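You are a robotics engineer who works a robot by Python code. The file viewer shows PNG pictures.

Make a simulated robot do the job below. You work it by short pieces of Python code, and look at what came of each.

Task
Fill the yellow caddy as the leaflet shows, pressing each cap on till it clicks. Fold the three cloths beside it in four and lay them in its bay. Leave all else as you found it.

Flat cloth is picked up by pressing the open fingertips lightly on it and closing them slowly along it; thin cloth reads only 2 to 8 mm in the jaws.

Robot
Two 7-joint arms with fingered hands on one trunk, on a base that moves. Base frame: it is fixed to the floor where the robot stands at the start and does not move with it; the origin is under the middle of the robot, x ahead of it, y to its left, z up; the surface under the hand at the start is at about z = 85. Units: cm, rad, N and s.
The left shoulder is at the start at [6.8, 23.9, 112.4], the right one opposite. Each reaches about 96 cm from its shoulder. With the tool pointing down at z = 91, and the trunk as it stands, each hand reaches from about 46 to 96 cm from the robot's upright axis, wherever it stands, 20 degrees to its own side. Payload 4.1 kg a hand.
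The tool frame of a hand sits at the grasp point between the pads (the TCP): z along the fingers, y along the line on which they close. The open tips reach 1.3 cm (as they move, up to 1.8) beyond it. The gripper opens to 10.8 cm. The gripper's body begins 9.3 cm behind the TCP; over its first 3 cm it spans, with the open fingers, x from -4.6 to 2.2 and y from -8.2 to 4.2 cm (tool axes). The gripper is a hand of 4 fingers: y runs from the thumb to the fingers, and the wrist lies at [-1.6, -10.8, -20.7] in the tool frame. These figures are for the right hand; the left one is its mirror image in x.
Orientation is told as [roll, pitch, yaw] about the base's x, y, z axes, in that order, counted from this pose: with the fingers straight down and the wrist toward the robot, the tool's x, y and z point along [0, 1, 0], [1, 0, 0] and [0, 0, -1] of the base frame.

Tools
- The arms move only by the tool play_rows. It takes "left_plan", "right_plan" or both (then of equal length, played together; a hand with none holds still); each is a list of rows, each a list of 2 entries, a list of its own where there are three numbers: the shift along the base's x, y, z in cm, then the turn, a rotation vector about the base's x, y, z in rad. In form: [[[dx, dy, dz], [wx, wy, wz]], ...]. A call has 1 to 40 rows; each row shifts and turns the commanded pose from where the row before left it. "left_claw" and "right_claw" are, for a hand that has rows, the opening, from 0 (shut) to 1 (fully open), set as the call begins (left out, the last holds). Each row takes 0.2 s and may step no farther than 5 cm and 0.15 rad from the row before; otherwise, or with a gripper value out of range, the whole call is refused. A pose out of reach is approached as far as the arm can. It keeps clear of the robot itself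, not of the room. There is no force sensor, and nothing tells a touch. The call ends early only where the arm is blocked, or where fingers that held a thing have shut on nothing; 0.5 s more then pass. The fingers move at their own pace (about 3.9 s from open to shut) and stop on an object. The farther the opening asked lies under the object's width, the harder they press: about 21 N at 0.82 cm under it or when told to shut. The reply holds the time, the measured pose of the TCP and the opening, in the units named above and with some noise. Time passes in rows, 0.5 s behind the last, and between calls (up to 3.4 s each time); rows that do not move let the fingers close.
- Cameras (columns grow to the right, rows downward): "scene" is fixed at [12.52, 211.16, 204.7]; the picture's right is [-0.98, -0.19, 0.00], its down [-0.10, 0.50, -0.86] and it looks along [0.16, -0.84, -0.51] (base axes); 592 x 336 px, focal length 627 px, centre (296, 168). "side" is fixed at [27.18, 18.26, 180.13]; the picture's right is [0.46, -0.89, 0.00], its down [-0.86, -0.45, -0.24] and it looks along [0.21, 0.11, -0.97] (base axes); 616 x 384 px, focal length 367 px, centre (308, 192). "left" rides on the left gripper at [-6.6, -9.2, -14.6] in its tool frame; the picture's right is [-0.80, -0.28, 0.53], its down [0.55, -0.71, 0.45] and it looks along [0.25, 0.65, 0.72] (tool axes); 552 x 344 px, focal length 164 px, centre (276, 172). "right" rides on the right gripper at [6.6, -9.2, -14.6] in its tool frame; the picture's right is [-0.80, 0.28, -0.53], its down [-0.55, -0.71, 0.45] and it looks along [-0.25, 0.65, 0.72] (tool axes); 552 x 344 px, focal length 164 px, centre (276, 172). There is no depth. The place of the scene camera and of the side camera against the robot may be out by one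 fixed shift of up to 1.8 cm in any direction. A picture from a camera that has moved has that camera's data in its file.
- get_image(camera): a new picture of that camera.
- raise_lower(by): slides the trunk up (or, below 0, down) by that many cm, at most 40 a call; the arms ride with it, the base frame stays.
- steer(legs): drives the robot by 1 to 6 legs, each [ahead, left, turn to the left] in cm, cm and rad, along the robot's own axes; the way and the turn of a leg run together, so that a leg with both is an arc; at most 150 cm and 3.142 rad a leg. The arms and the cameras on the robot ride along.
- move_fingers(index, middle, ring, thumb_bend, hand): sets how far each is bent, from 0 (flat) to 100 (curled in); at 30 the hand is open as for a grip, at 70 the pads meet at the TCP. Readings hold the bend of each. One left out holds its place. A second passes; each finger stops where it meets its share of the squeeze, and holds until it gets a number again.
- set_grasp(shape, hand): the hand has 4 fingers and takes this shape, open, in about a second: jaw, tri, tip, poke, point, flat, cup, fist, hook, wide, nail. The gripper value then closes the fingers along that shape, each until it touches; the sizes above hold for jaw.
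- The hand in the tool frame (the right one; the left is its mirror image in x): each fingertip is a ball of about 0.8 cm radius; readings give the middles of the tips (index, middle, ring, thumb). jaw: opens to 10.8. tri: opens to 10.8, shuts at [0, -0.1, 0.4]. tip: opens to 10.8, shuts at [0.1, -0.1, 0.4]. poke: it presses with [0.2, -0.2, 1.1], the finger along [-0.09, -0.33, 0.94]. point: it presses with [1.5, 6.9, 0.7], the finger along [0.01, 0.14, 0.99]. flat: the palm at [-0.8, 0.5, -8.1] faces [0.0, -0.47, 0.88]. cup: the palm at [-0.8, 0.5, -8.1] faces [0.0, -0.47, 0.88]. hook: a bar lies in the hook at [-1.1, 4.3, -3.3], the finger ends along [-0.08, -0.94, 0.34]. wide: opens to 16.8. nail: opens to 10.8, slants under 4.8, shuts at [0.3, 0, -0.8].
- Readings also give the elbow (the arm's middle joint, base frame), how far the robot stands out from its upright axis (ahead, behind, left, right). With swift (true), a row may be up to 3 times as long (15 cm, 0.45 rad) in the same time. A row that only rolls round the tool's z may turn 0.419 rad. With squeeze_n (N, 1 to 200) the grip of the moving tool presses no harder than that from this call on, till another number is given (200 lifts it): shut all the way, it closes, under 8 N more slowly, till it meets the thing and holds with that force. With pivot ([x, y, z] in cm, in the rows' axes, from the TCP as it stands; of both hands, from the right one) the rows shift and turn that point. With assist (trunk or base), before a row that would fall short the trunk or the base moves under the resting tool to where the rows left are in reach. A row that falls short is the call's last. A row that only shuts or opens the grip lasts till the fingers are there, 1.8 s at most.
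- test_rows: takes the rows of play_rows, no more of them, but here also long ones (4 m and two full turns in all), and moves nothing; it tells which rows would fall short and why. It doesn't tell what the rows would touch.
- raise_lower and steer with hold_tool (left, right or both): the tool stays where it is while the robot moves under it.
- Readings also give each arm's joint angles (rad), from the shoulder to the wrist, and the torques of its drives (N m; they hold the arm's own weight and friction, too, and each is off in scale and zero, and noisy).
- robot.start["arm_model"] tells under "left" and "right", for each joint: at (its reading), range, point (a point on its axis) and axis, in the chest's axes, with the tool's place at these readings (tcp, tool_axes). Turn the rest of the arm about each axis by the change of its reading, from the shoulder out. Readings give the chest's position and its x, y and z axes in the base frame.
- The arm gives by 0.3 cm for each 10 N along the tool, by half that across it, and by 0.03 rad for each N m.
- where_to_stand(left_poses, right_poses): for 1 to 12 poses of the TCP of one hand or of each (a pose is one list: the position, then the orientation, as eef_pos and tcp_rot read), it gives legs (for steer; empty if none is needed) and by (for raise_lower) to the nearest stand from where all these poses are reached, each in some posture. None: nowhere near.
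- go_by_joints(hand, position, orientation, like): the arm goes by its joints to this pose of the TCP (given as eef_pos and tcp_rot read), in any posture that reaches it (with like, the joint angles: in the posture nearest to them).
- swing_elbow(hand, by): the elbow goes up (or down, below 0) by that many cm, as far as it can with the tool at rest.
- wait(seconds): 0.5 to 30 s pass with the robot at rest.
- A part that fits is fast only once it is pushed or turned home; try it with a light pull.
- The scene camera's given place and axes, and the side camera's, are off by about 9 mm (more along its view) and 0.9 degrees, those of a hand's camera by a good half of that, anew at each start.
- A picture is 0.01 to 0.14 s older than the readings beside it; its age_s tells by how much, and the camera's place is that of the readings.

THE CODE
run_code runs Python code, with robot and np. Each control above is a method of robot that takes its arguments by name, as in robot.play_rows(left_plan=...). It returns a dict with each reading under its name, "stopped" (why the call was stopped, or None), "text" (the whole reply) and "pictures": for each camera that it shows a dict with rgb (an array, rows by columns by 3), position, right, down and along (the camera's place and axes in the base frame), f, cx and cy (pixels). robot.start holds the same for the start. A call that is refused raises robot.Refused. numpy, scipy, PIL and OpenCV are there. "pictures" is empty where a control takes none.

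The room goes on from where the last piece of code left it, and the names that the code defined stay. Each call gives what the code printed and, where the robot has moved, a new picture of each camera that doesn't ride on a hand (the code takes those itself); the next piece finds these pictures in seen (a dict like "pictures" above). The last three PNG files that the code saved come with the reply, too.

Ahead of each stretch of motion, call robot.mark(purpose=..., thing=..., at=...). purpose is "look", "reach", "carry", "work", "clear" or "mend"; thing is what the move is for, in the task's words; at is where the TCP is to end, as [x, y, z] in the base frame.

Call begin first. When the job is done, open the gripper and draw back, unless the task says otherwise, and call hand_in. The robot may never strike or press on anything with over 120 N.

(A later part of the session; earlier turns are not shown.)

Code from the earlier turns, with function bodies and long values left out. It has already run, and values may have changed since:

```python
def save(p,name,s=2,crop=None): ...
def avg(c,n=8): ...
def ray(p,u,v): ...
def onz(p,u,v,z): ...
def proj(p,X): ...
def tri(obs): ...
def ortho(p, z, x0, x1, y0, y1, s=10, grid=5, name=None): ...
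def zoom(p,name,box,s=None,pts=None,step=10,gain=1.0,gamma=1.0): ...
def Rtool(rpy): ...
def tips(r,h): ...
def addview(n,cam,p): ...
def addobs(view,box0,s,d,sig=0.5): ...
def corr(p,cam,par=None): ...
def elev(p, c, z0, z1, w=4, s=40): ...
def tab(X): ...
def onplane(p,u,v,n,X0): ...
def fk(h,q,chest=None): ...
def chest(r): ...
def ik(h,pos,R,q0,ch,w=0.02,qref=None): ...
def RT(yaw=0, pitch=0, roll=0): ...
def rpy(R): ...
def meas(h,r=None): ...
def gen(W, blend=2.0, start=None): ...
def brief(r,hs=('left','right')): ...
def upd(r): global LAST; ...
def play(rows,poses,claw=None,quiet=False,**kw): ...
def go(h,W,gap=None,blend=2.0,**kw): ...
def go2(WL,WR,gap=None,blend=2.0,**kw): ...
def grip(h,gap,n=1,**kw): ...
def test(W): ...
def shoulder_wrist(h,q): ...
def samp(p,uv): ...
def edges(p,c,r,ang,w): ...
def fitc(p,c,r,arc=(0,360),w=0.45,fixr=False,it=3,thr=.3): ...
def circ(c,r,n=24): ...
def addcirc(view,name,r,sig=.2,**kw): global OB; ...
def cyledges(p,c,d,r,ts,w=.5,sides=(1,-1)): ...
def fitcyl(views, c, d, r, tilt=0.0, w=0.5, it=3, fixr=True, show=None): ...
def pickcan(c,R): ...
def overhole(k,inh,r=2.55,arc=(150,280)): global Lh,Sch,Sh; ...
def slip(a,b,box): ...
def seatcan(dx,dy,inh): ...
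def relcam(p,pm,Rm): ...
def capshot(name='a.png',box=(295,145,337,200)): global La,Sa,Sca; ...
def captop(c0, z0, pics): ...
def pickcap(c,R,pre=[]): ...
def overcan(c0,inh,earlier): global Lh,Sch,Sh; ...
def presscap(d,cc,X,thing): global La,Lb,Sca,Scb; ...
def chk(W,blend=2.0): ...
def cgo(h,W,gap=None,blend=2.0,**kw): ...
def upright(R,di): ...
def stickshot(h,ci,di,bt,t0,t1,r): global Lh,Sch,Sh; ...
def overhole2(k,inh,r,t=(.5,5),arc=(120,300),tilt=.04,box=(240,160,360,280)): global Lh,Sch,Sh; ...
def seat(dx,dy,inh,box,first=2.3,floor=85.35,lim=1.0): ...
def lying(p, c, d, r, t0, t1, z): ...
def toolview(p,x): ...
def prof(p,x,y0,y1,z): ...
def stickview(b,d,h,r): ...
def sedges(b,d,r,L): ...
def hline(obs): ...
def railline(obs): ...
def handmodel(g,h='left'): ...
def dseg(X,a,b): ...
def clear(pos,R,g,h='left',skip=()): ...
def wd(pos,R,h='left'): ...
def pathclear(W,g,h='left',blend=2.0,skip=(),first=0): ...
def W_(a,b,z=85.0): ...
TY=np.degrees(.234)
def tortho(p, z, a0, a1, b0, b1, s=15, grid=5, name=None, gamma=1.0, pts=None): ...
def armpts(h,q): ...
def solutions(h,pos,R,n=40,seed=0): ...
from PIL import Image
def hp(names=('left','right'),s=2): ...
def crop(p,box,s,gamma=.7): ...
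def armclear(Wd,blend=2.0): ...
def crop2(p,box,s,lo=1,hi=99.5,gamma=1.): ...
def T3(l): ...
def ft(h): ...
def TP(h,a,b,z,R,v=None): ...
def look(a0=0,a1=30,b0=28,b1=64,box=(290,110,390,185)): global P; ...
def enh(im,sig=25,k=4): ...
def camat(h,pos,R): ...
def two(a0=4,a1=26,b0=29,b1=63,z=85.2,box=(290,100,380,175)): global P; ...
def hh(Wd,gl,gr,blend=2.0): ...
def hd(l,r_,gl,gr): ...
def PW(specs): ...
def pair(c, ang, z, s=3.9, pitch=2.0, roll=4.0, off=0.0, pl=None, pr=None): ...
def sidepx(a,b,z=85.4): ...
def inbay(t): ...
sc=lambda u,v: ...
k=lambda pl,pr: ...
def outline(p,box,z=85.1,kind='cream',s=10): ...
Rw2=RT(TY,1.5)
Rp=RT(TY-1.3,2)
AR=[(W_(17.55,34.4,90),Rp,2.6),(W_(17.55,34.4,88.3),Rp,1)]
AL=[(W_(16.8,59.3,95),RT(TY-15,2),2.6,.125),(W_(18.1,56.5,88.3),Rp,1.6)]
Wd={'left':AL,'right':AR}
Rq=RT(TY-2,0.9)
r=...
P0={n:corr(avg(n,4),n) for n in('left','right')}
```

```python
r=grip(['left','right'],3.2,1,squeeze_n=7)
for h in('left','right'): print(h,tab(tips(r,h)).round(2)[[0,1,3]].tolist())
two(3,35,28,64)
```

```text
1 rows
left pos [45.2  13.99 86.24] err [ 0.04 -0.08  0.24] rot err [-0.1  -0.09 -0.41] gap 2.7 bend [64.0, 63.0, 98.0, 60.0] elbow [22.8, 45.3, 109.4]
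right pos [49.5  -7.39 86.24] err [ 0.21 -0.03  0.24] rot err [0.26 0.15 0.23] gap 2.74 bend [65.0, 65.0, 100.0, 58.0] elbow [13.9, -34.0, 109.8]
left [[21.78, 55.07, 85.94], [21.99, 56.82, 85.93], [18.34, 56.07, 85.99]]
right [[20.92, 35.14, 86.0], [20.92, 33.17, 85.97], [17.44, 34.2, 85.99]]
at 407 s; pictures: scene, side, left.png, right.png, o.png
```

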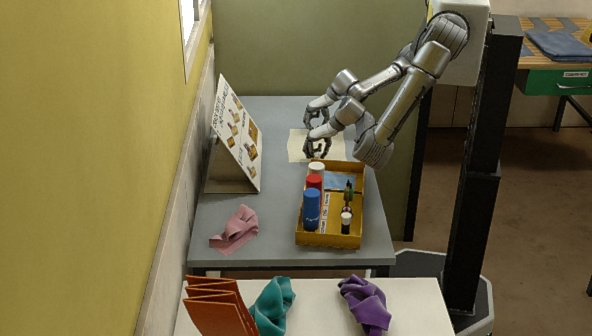

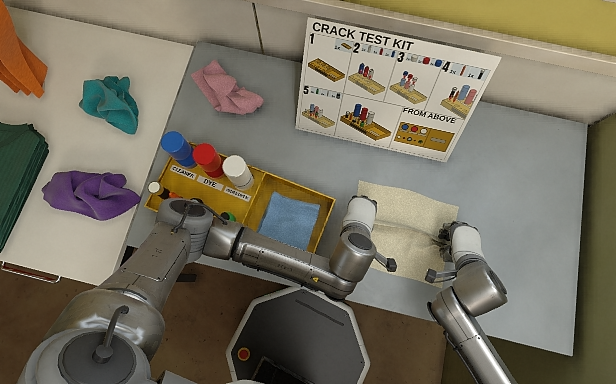

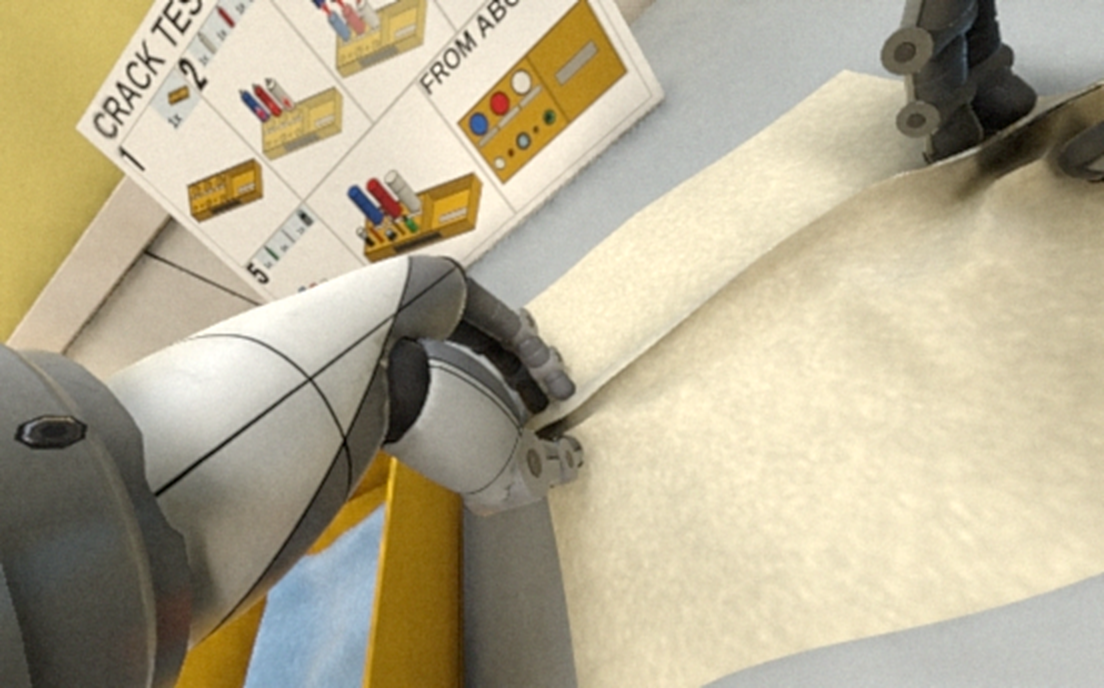

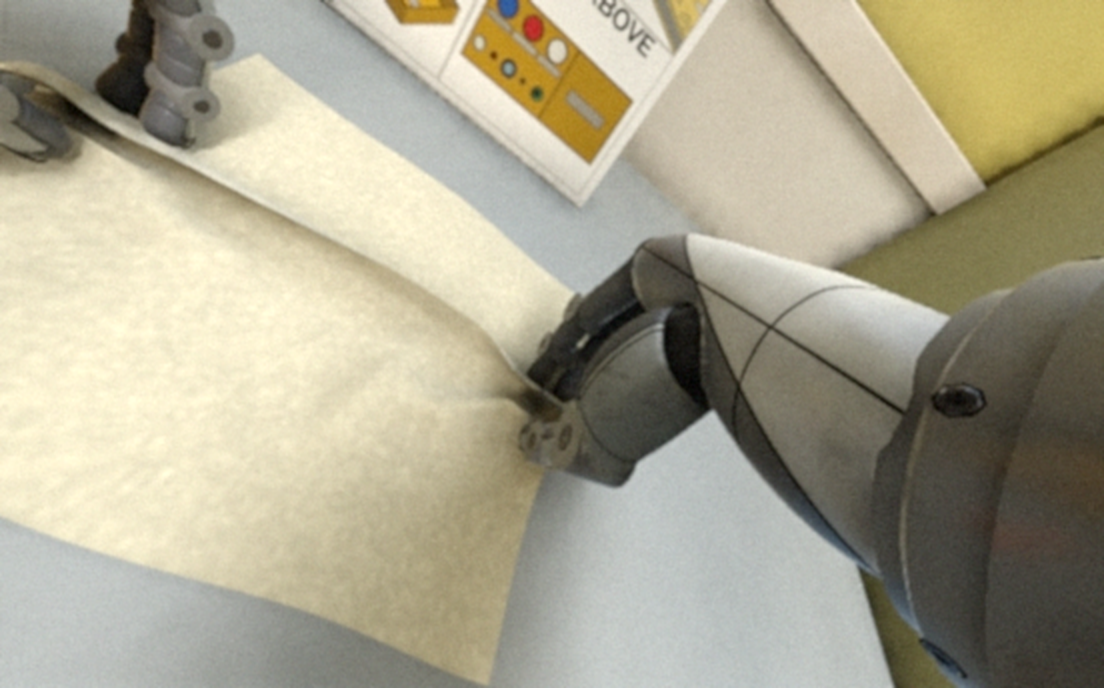

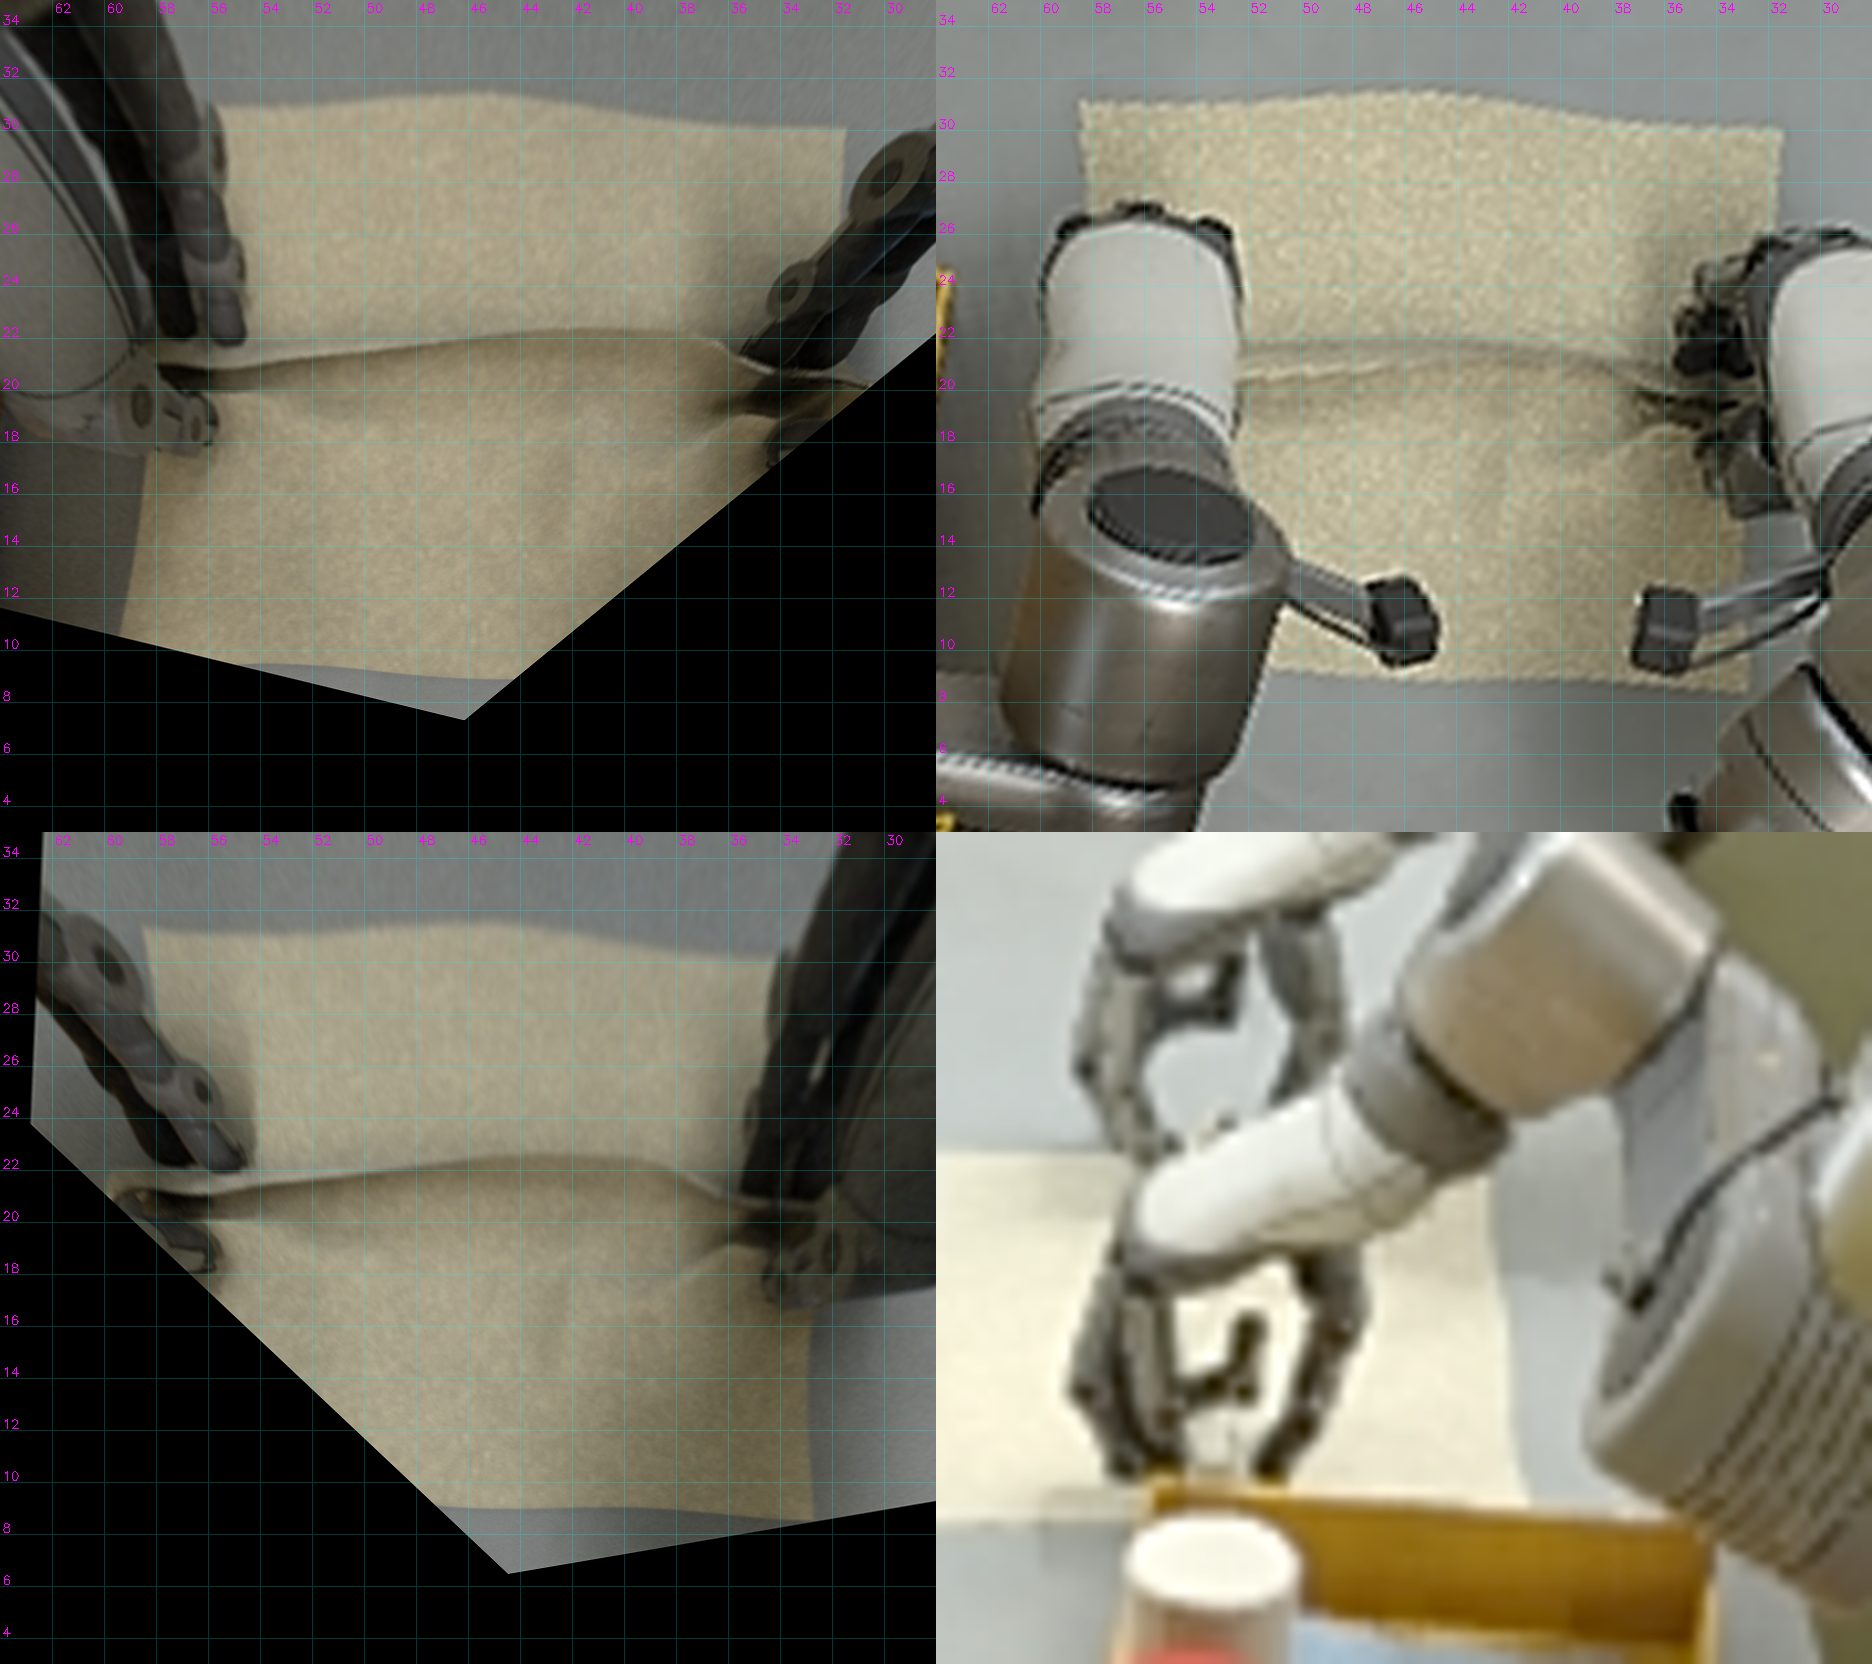

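```python
r=grip(['left','right'],0,1,squeeze_n=7)
for h in('left','right'): print(h,tab(tips(r,h)).round(2)[[0,1,3]].tolist())
robot.mark(purpose='work',thing='cream cloth',at=W_(25,56.2,87.1).round(1).tolist())
WL=[(W_(20.0,56.15,89),Rq,1),(W_(19.0,56.2,95),RT(TY-1,0),1.4),(W_(15.5,56.2,98.6),RT(TY,-3),1.4)]
WR_=[(W_(19.1,34.25,89),Rq,1),(W_(18.5,34.2,95),RT(TY-1,0),1.4),(W_(15.4,34.2,98.6),RT(TY,-3),1.4)]
armclear({'left':WL,'right':WR_});assert chk({'left':WL,'right':WR_})
r=go2(WL,WR_)
two(4,28,28,64)
```

```text
1 rows
left pos [45.23 14.01 86.19] err [ 0.07 -0.06  0.19] rot err [-0.08 -0.21 -0.41] gap 1.78 bend [69.0, 68.0, 99.0, 63.0] elbow [22.8, 45.3, 109.4]
right pos [49.49 -7.4  86.18] err [ 0.2  -0.04  0.18] rot err [0.28 0.04 0.23] gap 1.89 bend [70.0, 69.0, 99.0, 62.0] elbow [13.8, -33.9, 109.7]
left [[21.21, 55.06, 85.92], [21.44, 56.94, 85.9], [18.99, 55.93, 86.08]]
right [[20.38, 35.04, 85.91], [20.33, 33.13, 85.95], [17.98, 34.28, 86.13]]
left arm clearance (np.float64(4.7), 'hBrush', 11) ik err 0.00 end q [ 0.48  0.4  -1.27  2.17 -0.03 -1.93  1.61] elbow [  6.  90. 110.]
right arm clearance (np.float64(6.7), 'partition', 13) ik err 0.00 end q [ 0.25  0.75 -0.86  2.26  0.22 -1.38  0.91] elbow [-20.  12. 113.]
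left 13 rows; wrist distance 40.5..50.5 max step 1.39 0.015
right 13 rows; wrist distance 39.4..49.8 max step 1.38 0.015
in reach
13 rows
left pos [40.76 13.08 98.67] err [ 0.05 -0.03  0.07] rot err [ 0.12  0.01 -0.01] gap 0.3 bend [70.0, 70.0, 100.0, 68.0] elbow [23.9, 43.8, 109.5]
right pos [45.92 -8.36 98.48] err [ 0.21 -0.05 -0.12] rot err [ 0.23  0.27 -0.13] gap 0.0 bend [69.0, 71.0, 100.0, 70.0] elbow [15.9, -38.3, 113.6]
at 413 s; pictures: scene, side, left.png, right.png, o.png
```

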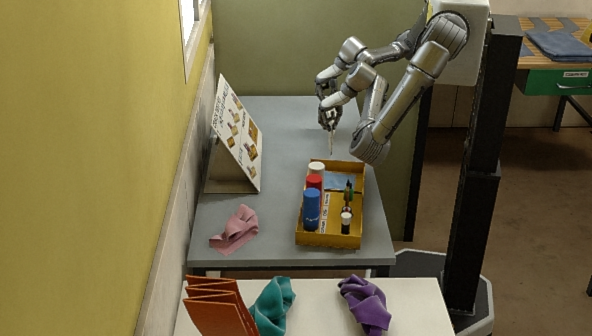

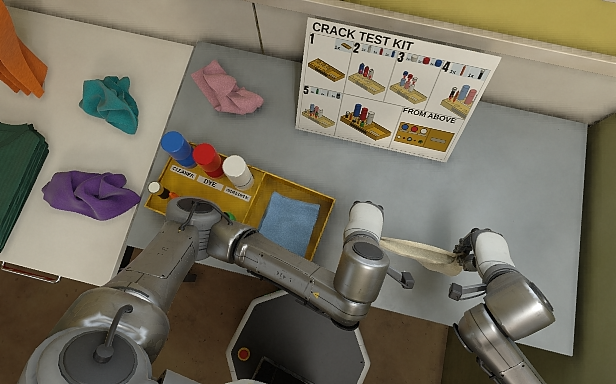

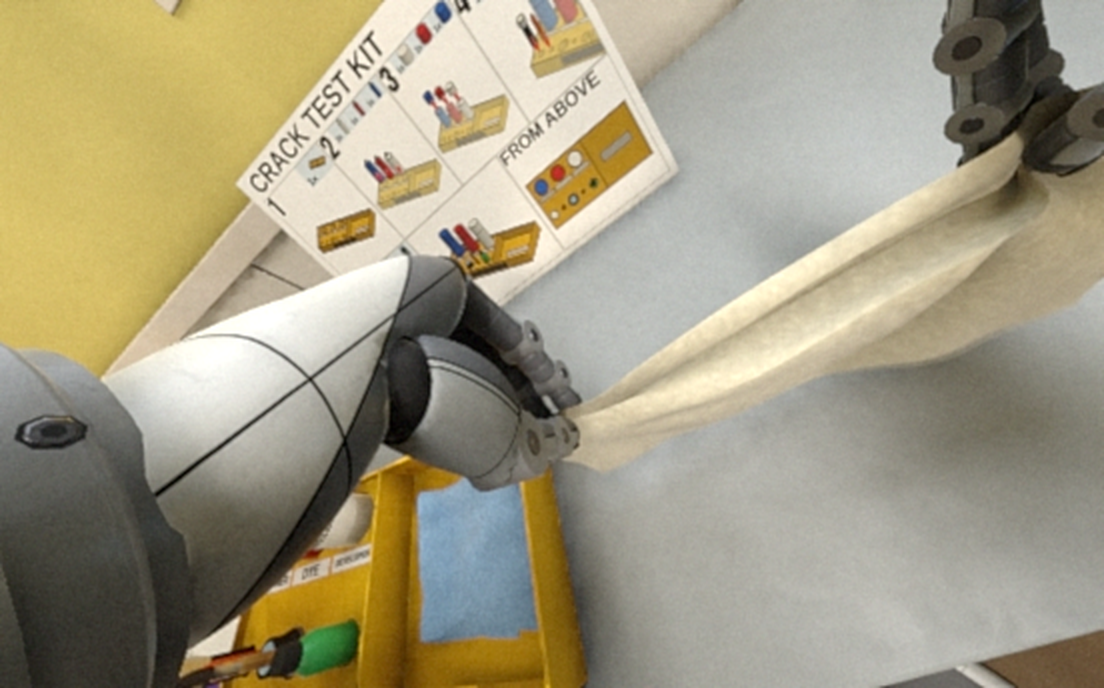

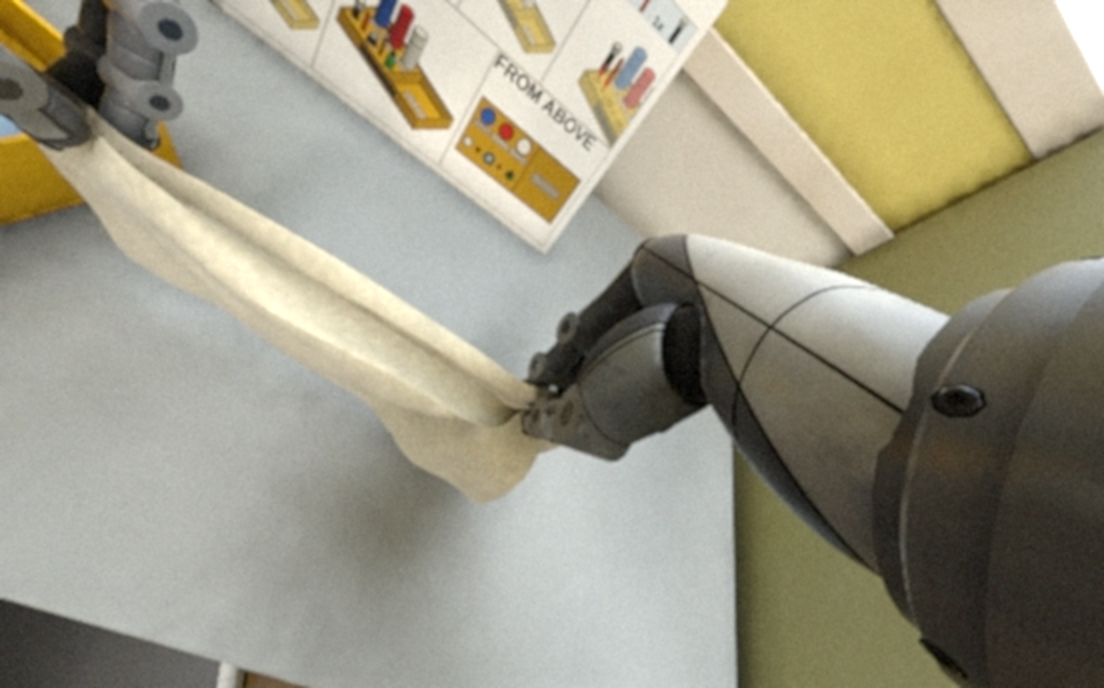

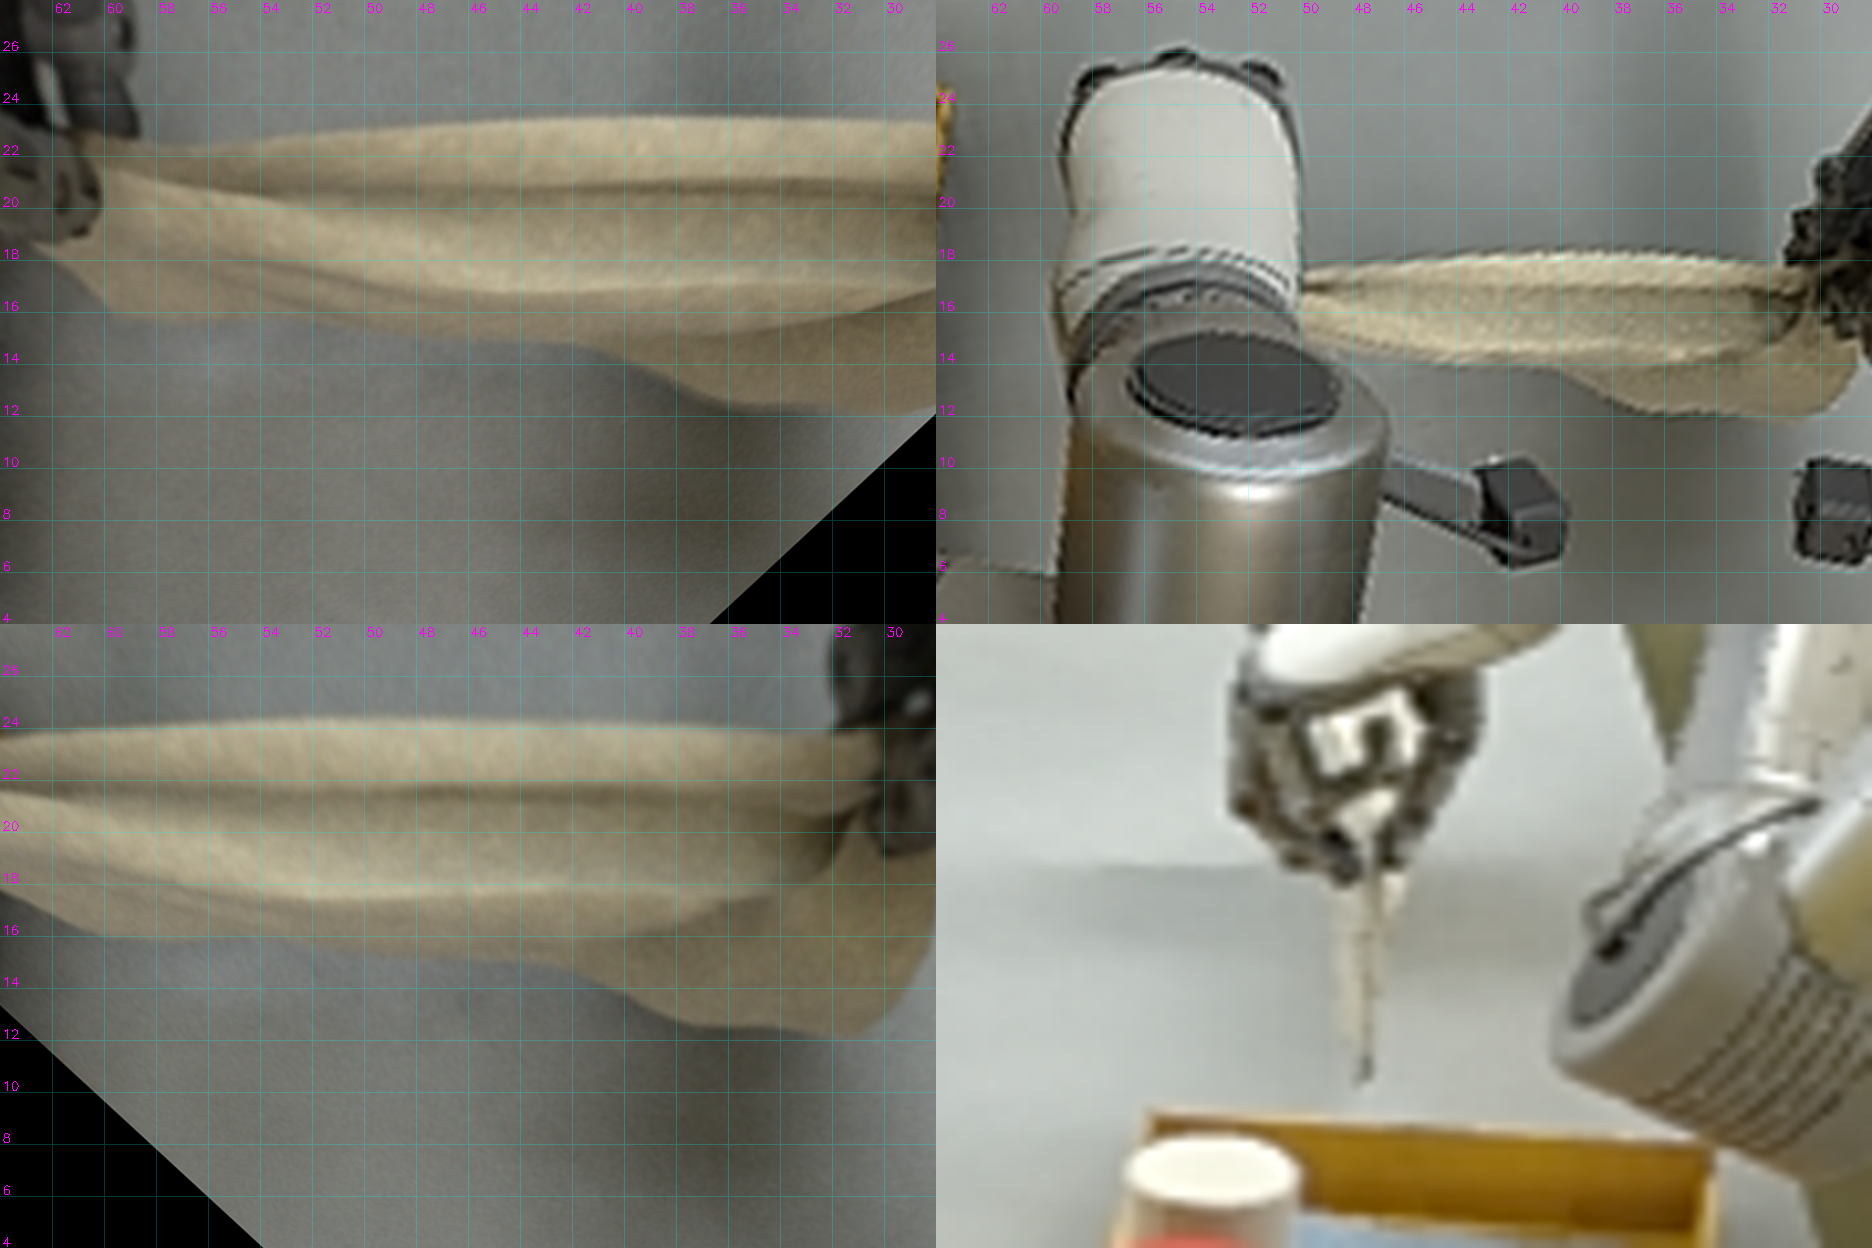

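```python
WL=[(W_(16.3,56.2,97.4),RT(TY,-3),.9),(W_(20.5,56.2,94.2),RT(TY,-7),1.1),(W_(26.8,56.2,88.5),RT(TY,-16),1.3),(W_(27.8,56.2,87.6),RT(TY,-18),.8)]
WR_=[(p+W_(0,34.2-56.2,0)-W_(0,0,0),R,v) for p,R,v in WL]
armclear({'left':WL,'right':WR_},1.5);pathclear(WL,4);assert chk({'left':WL,'right':WR_},1.5)
r=go2(WL,WR_,blend=1.5)
two(12,36,28,64)
```

```text
left arm clearance (np.float64(4.7), 'hBrush', 3) ik err 0.00 end q [ 0.57  0.4  -1.09  1.65  0.36 -1.48  1.42] elbow [ 10.  89. 112.]
right arm clearance (np.float64(6.6), 'partition', 0) ik err 0.00 end q [ 0.56  0.51 -0.92  1.56  0.53 -1.26  0.73] elbow [ -7.  18. 114.]
least clearance ((np.float64(5.51), 'rim'), 13)
left 17 rows; wrist distance 40.4..56.7 max step 1.23 0.023
right 17 rows; wrist distance 39.3..59.4 max step 1.23 0.023
in reach
17 rows
left pos [52.75 15.87 87.66] err [ 0.08 -0.09  0.06] rot err [ 0.19  0.15 -0.19] gap 0.15 bend [70.0, 70.0, 100.0, 69.0] elbow [27.9, 43.8, 112.1]
right pos [57.97 -5.52 87.4 ] err [ 0.2  -0.08 -0.2 ] rot err [ 0.25 -0.13 -0.07] gap 0.0 bend [71.0, 71.0, 100.0, 69.0] elbow [27.2, -28.8, 113.5]
at 417 s; pictures: scene, side, left.png, right.png, o.png
```

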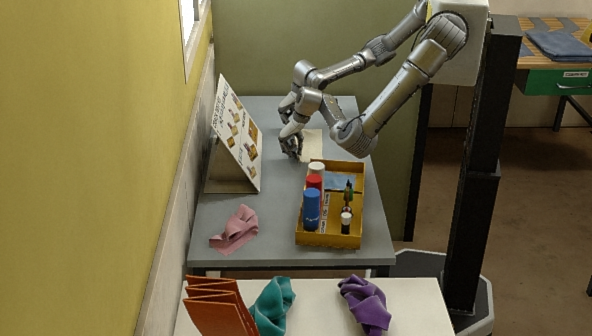

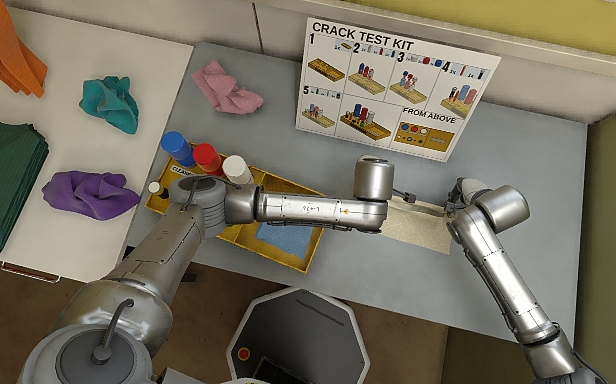

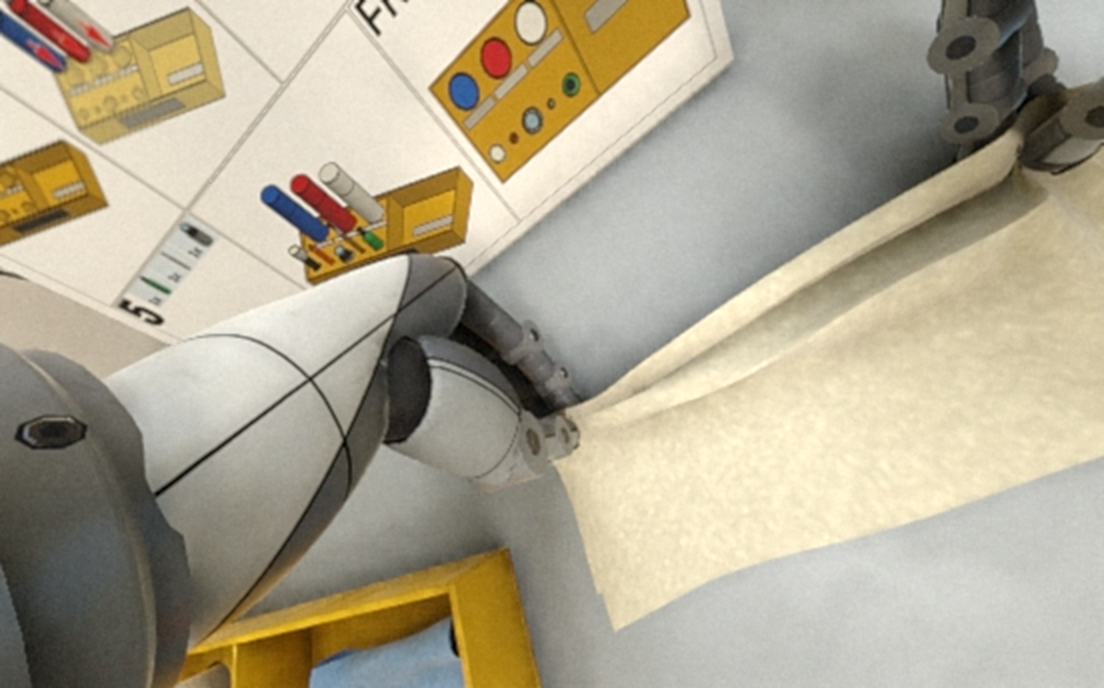

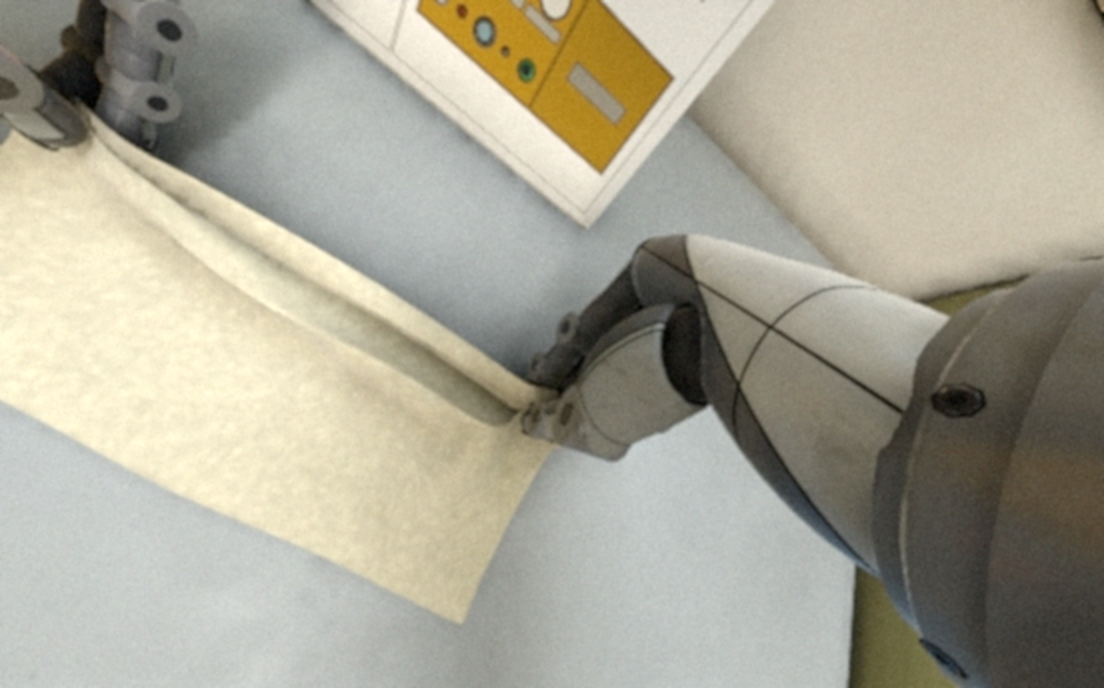

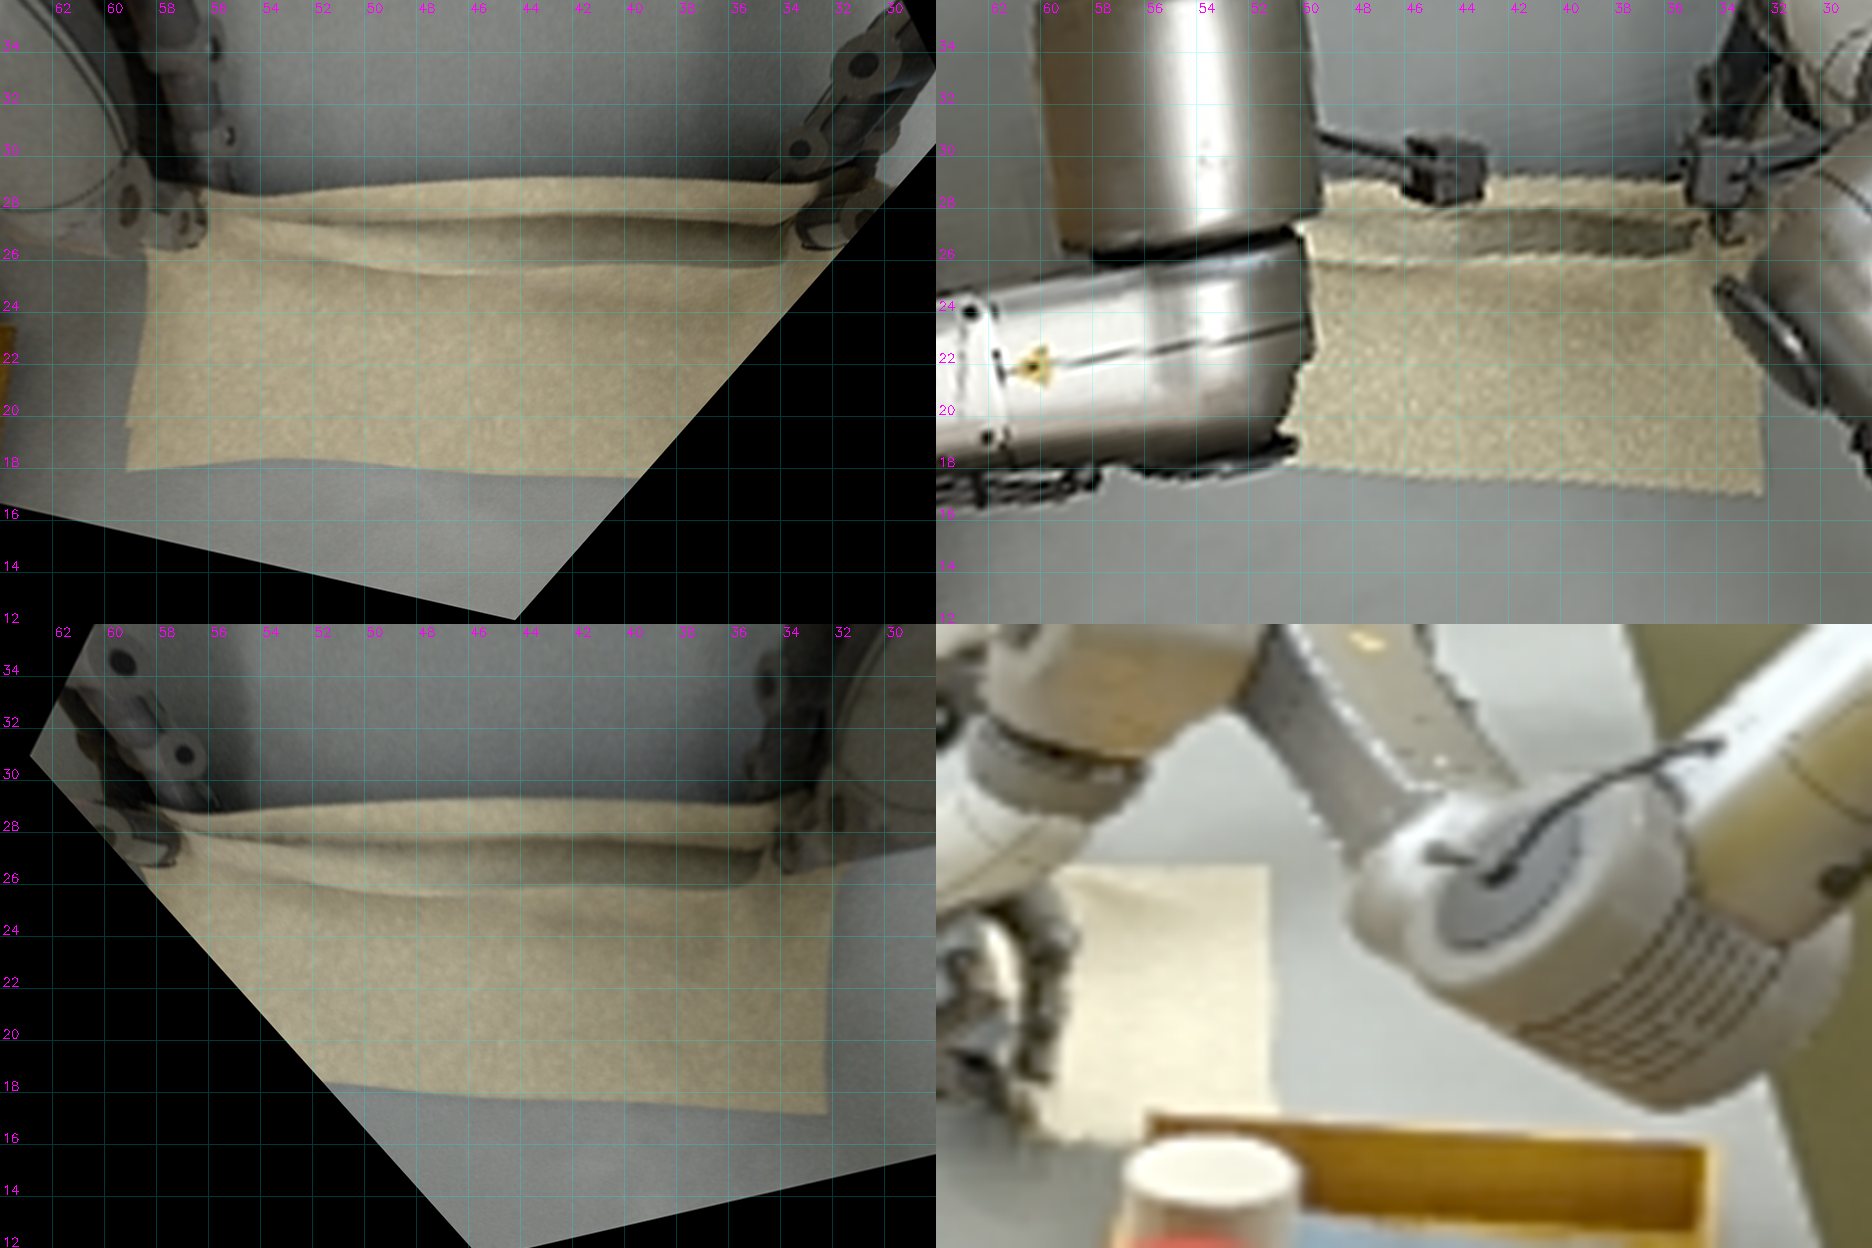

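```python
C3=(24.0,45.4)
l,r_=pair(C3,-3,91)
AL=[(W_(28.0,56.2,88.6),None,.35),(W_(28.0,56.2,92),RT(TY-8,-10),1.5),(W_(21.5,52,92.5),RT(TY-70,2,3),2.2,.125),(l[0],l[1],1.6)]
AR=[(W_(28.0,34.2,88.5),None,.35),(W_(28.0,34.2,92),RT(TY+8,-10),1.5),(W_(28.5,39,92.5),RT(TY+66,2,3),2.2,.125),(r_[0],r_[1],1.6)]
Wd={'left':AL,'right':AR};armclear(Wd);hh(Wd,6,6);pathclear(AL,6,'left');pathclear(AR,6,'right');assert chk(Wd)
robot.mark(purpose='reach',thing='cream cloth',at=r_[0].round(1).tolist())
r=go2(AL[:2],AR[:2],gap=6,blend=1.5)
two(12,36,28,64)
```

```text
left arm clearance (np.float64(5.9), 'hBrush', 1) ik err 0.00 end q [ 0.94  0.56 -1.63  1.79  0.6  -0.56  0.38] elbow [ 20.  89. 123.]
right arm clearance (np.float64(7.4), 'partition', 13) ik err 0.00 end q [ 0.81  0.52 -1.04  1.43  1.55 -1.08 -0.96] elbow [  1.  18. 120.]
hand to hand (1.5, 19)
least clearance ((np.float64(5.84), 'rim'), 5)
least clearance ((np.float64(6.95), 'leaflet'), 0)
left 21 rows; wrist distance 49.0..56.6 max step 1.54 0.120
right 21 rows; wrist distance 55.4..64.4 max step 1.47 0.112
in reach
7 rows
left pos [52.94 16.04 92.07] err [0.07 0.03 0.07] rot err [ 0.18 -0.07 -0.05] gap 5.92 bend [48.0, 48.0, 95.0, 48.0] elbow [28.3, 46.3, 113.3]
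right pos [58.14 -5.47 91.86] err [ 0.17 -0.08 -0.14] rot err [ 0.13  0.14 -0.07] gap 5.92 bend [48.0, 48.0, 95.0, 48.0] elbow [26.3, -32.1, 114.6]
at 419 s; pictures: scene, side, left.png, right.png, o.png
```

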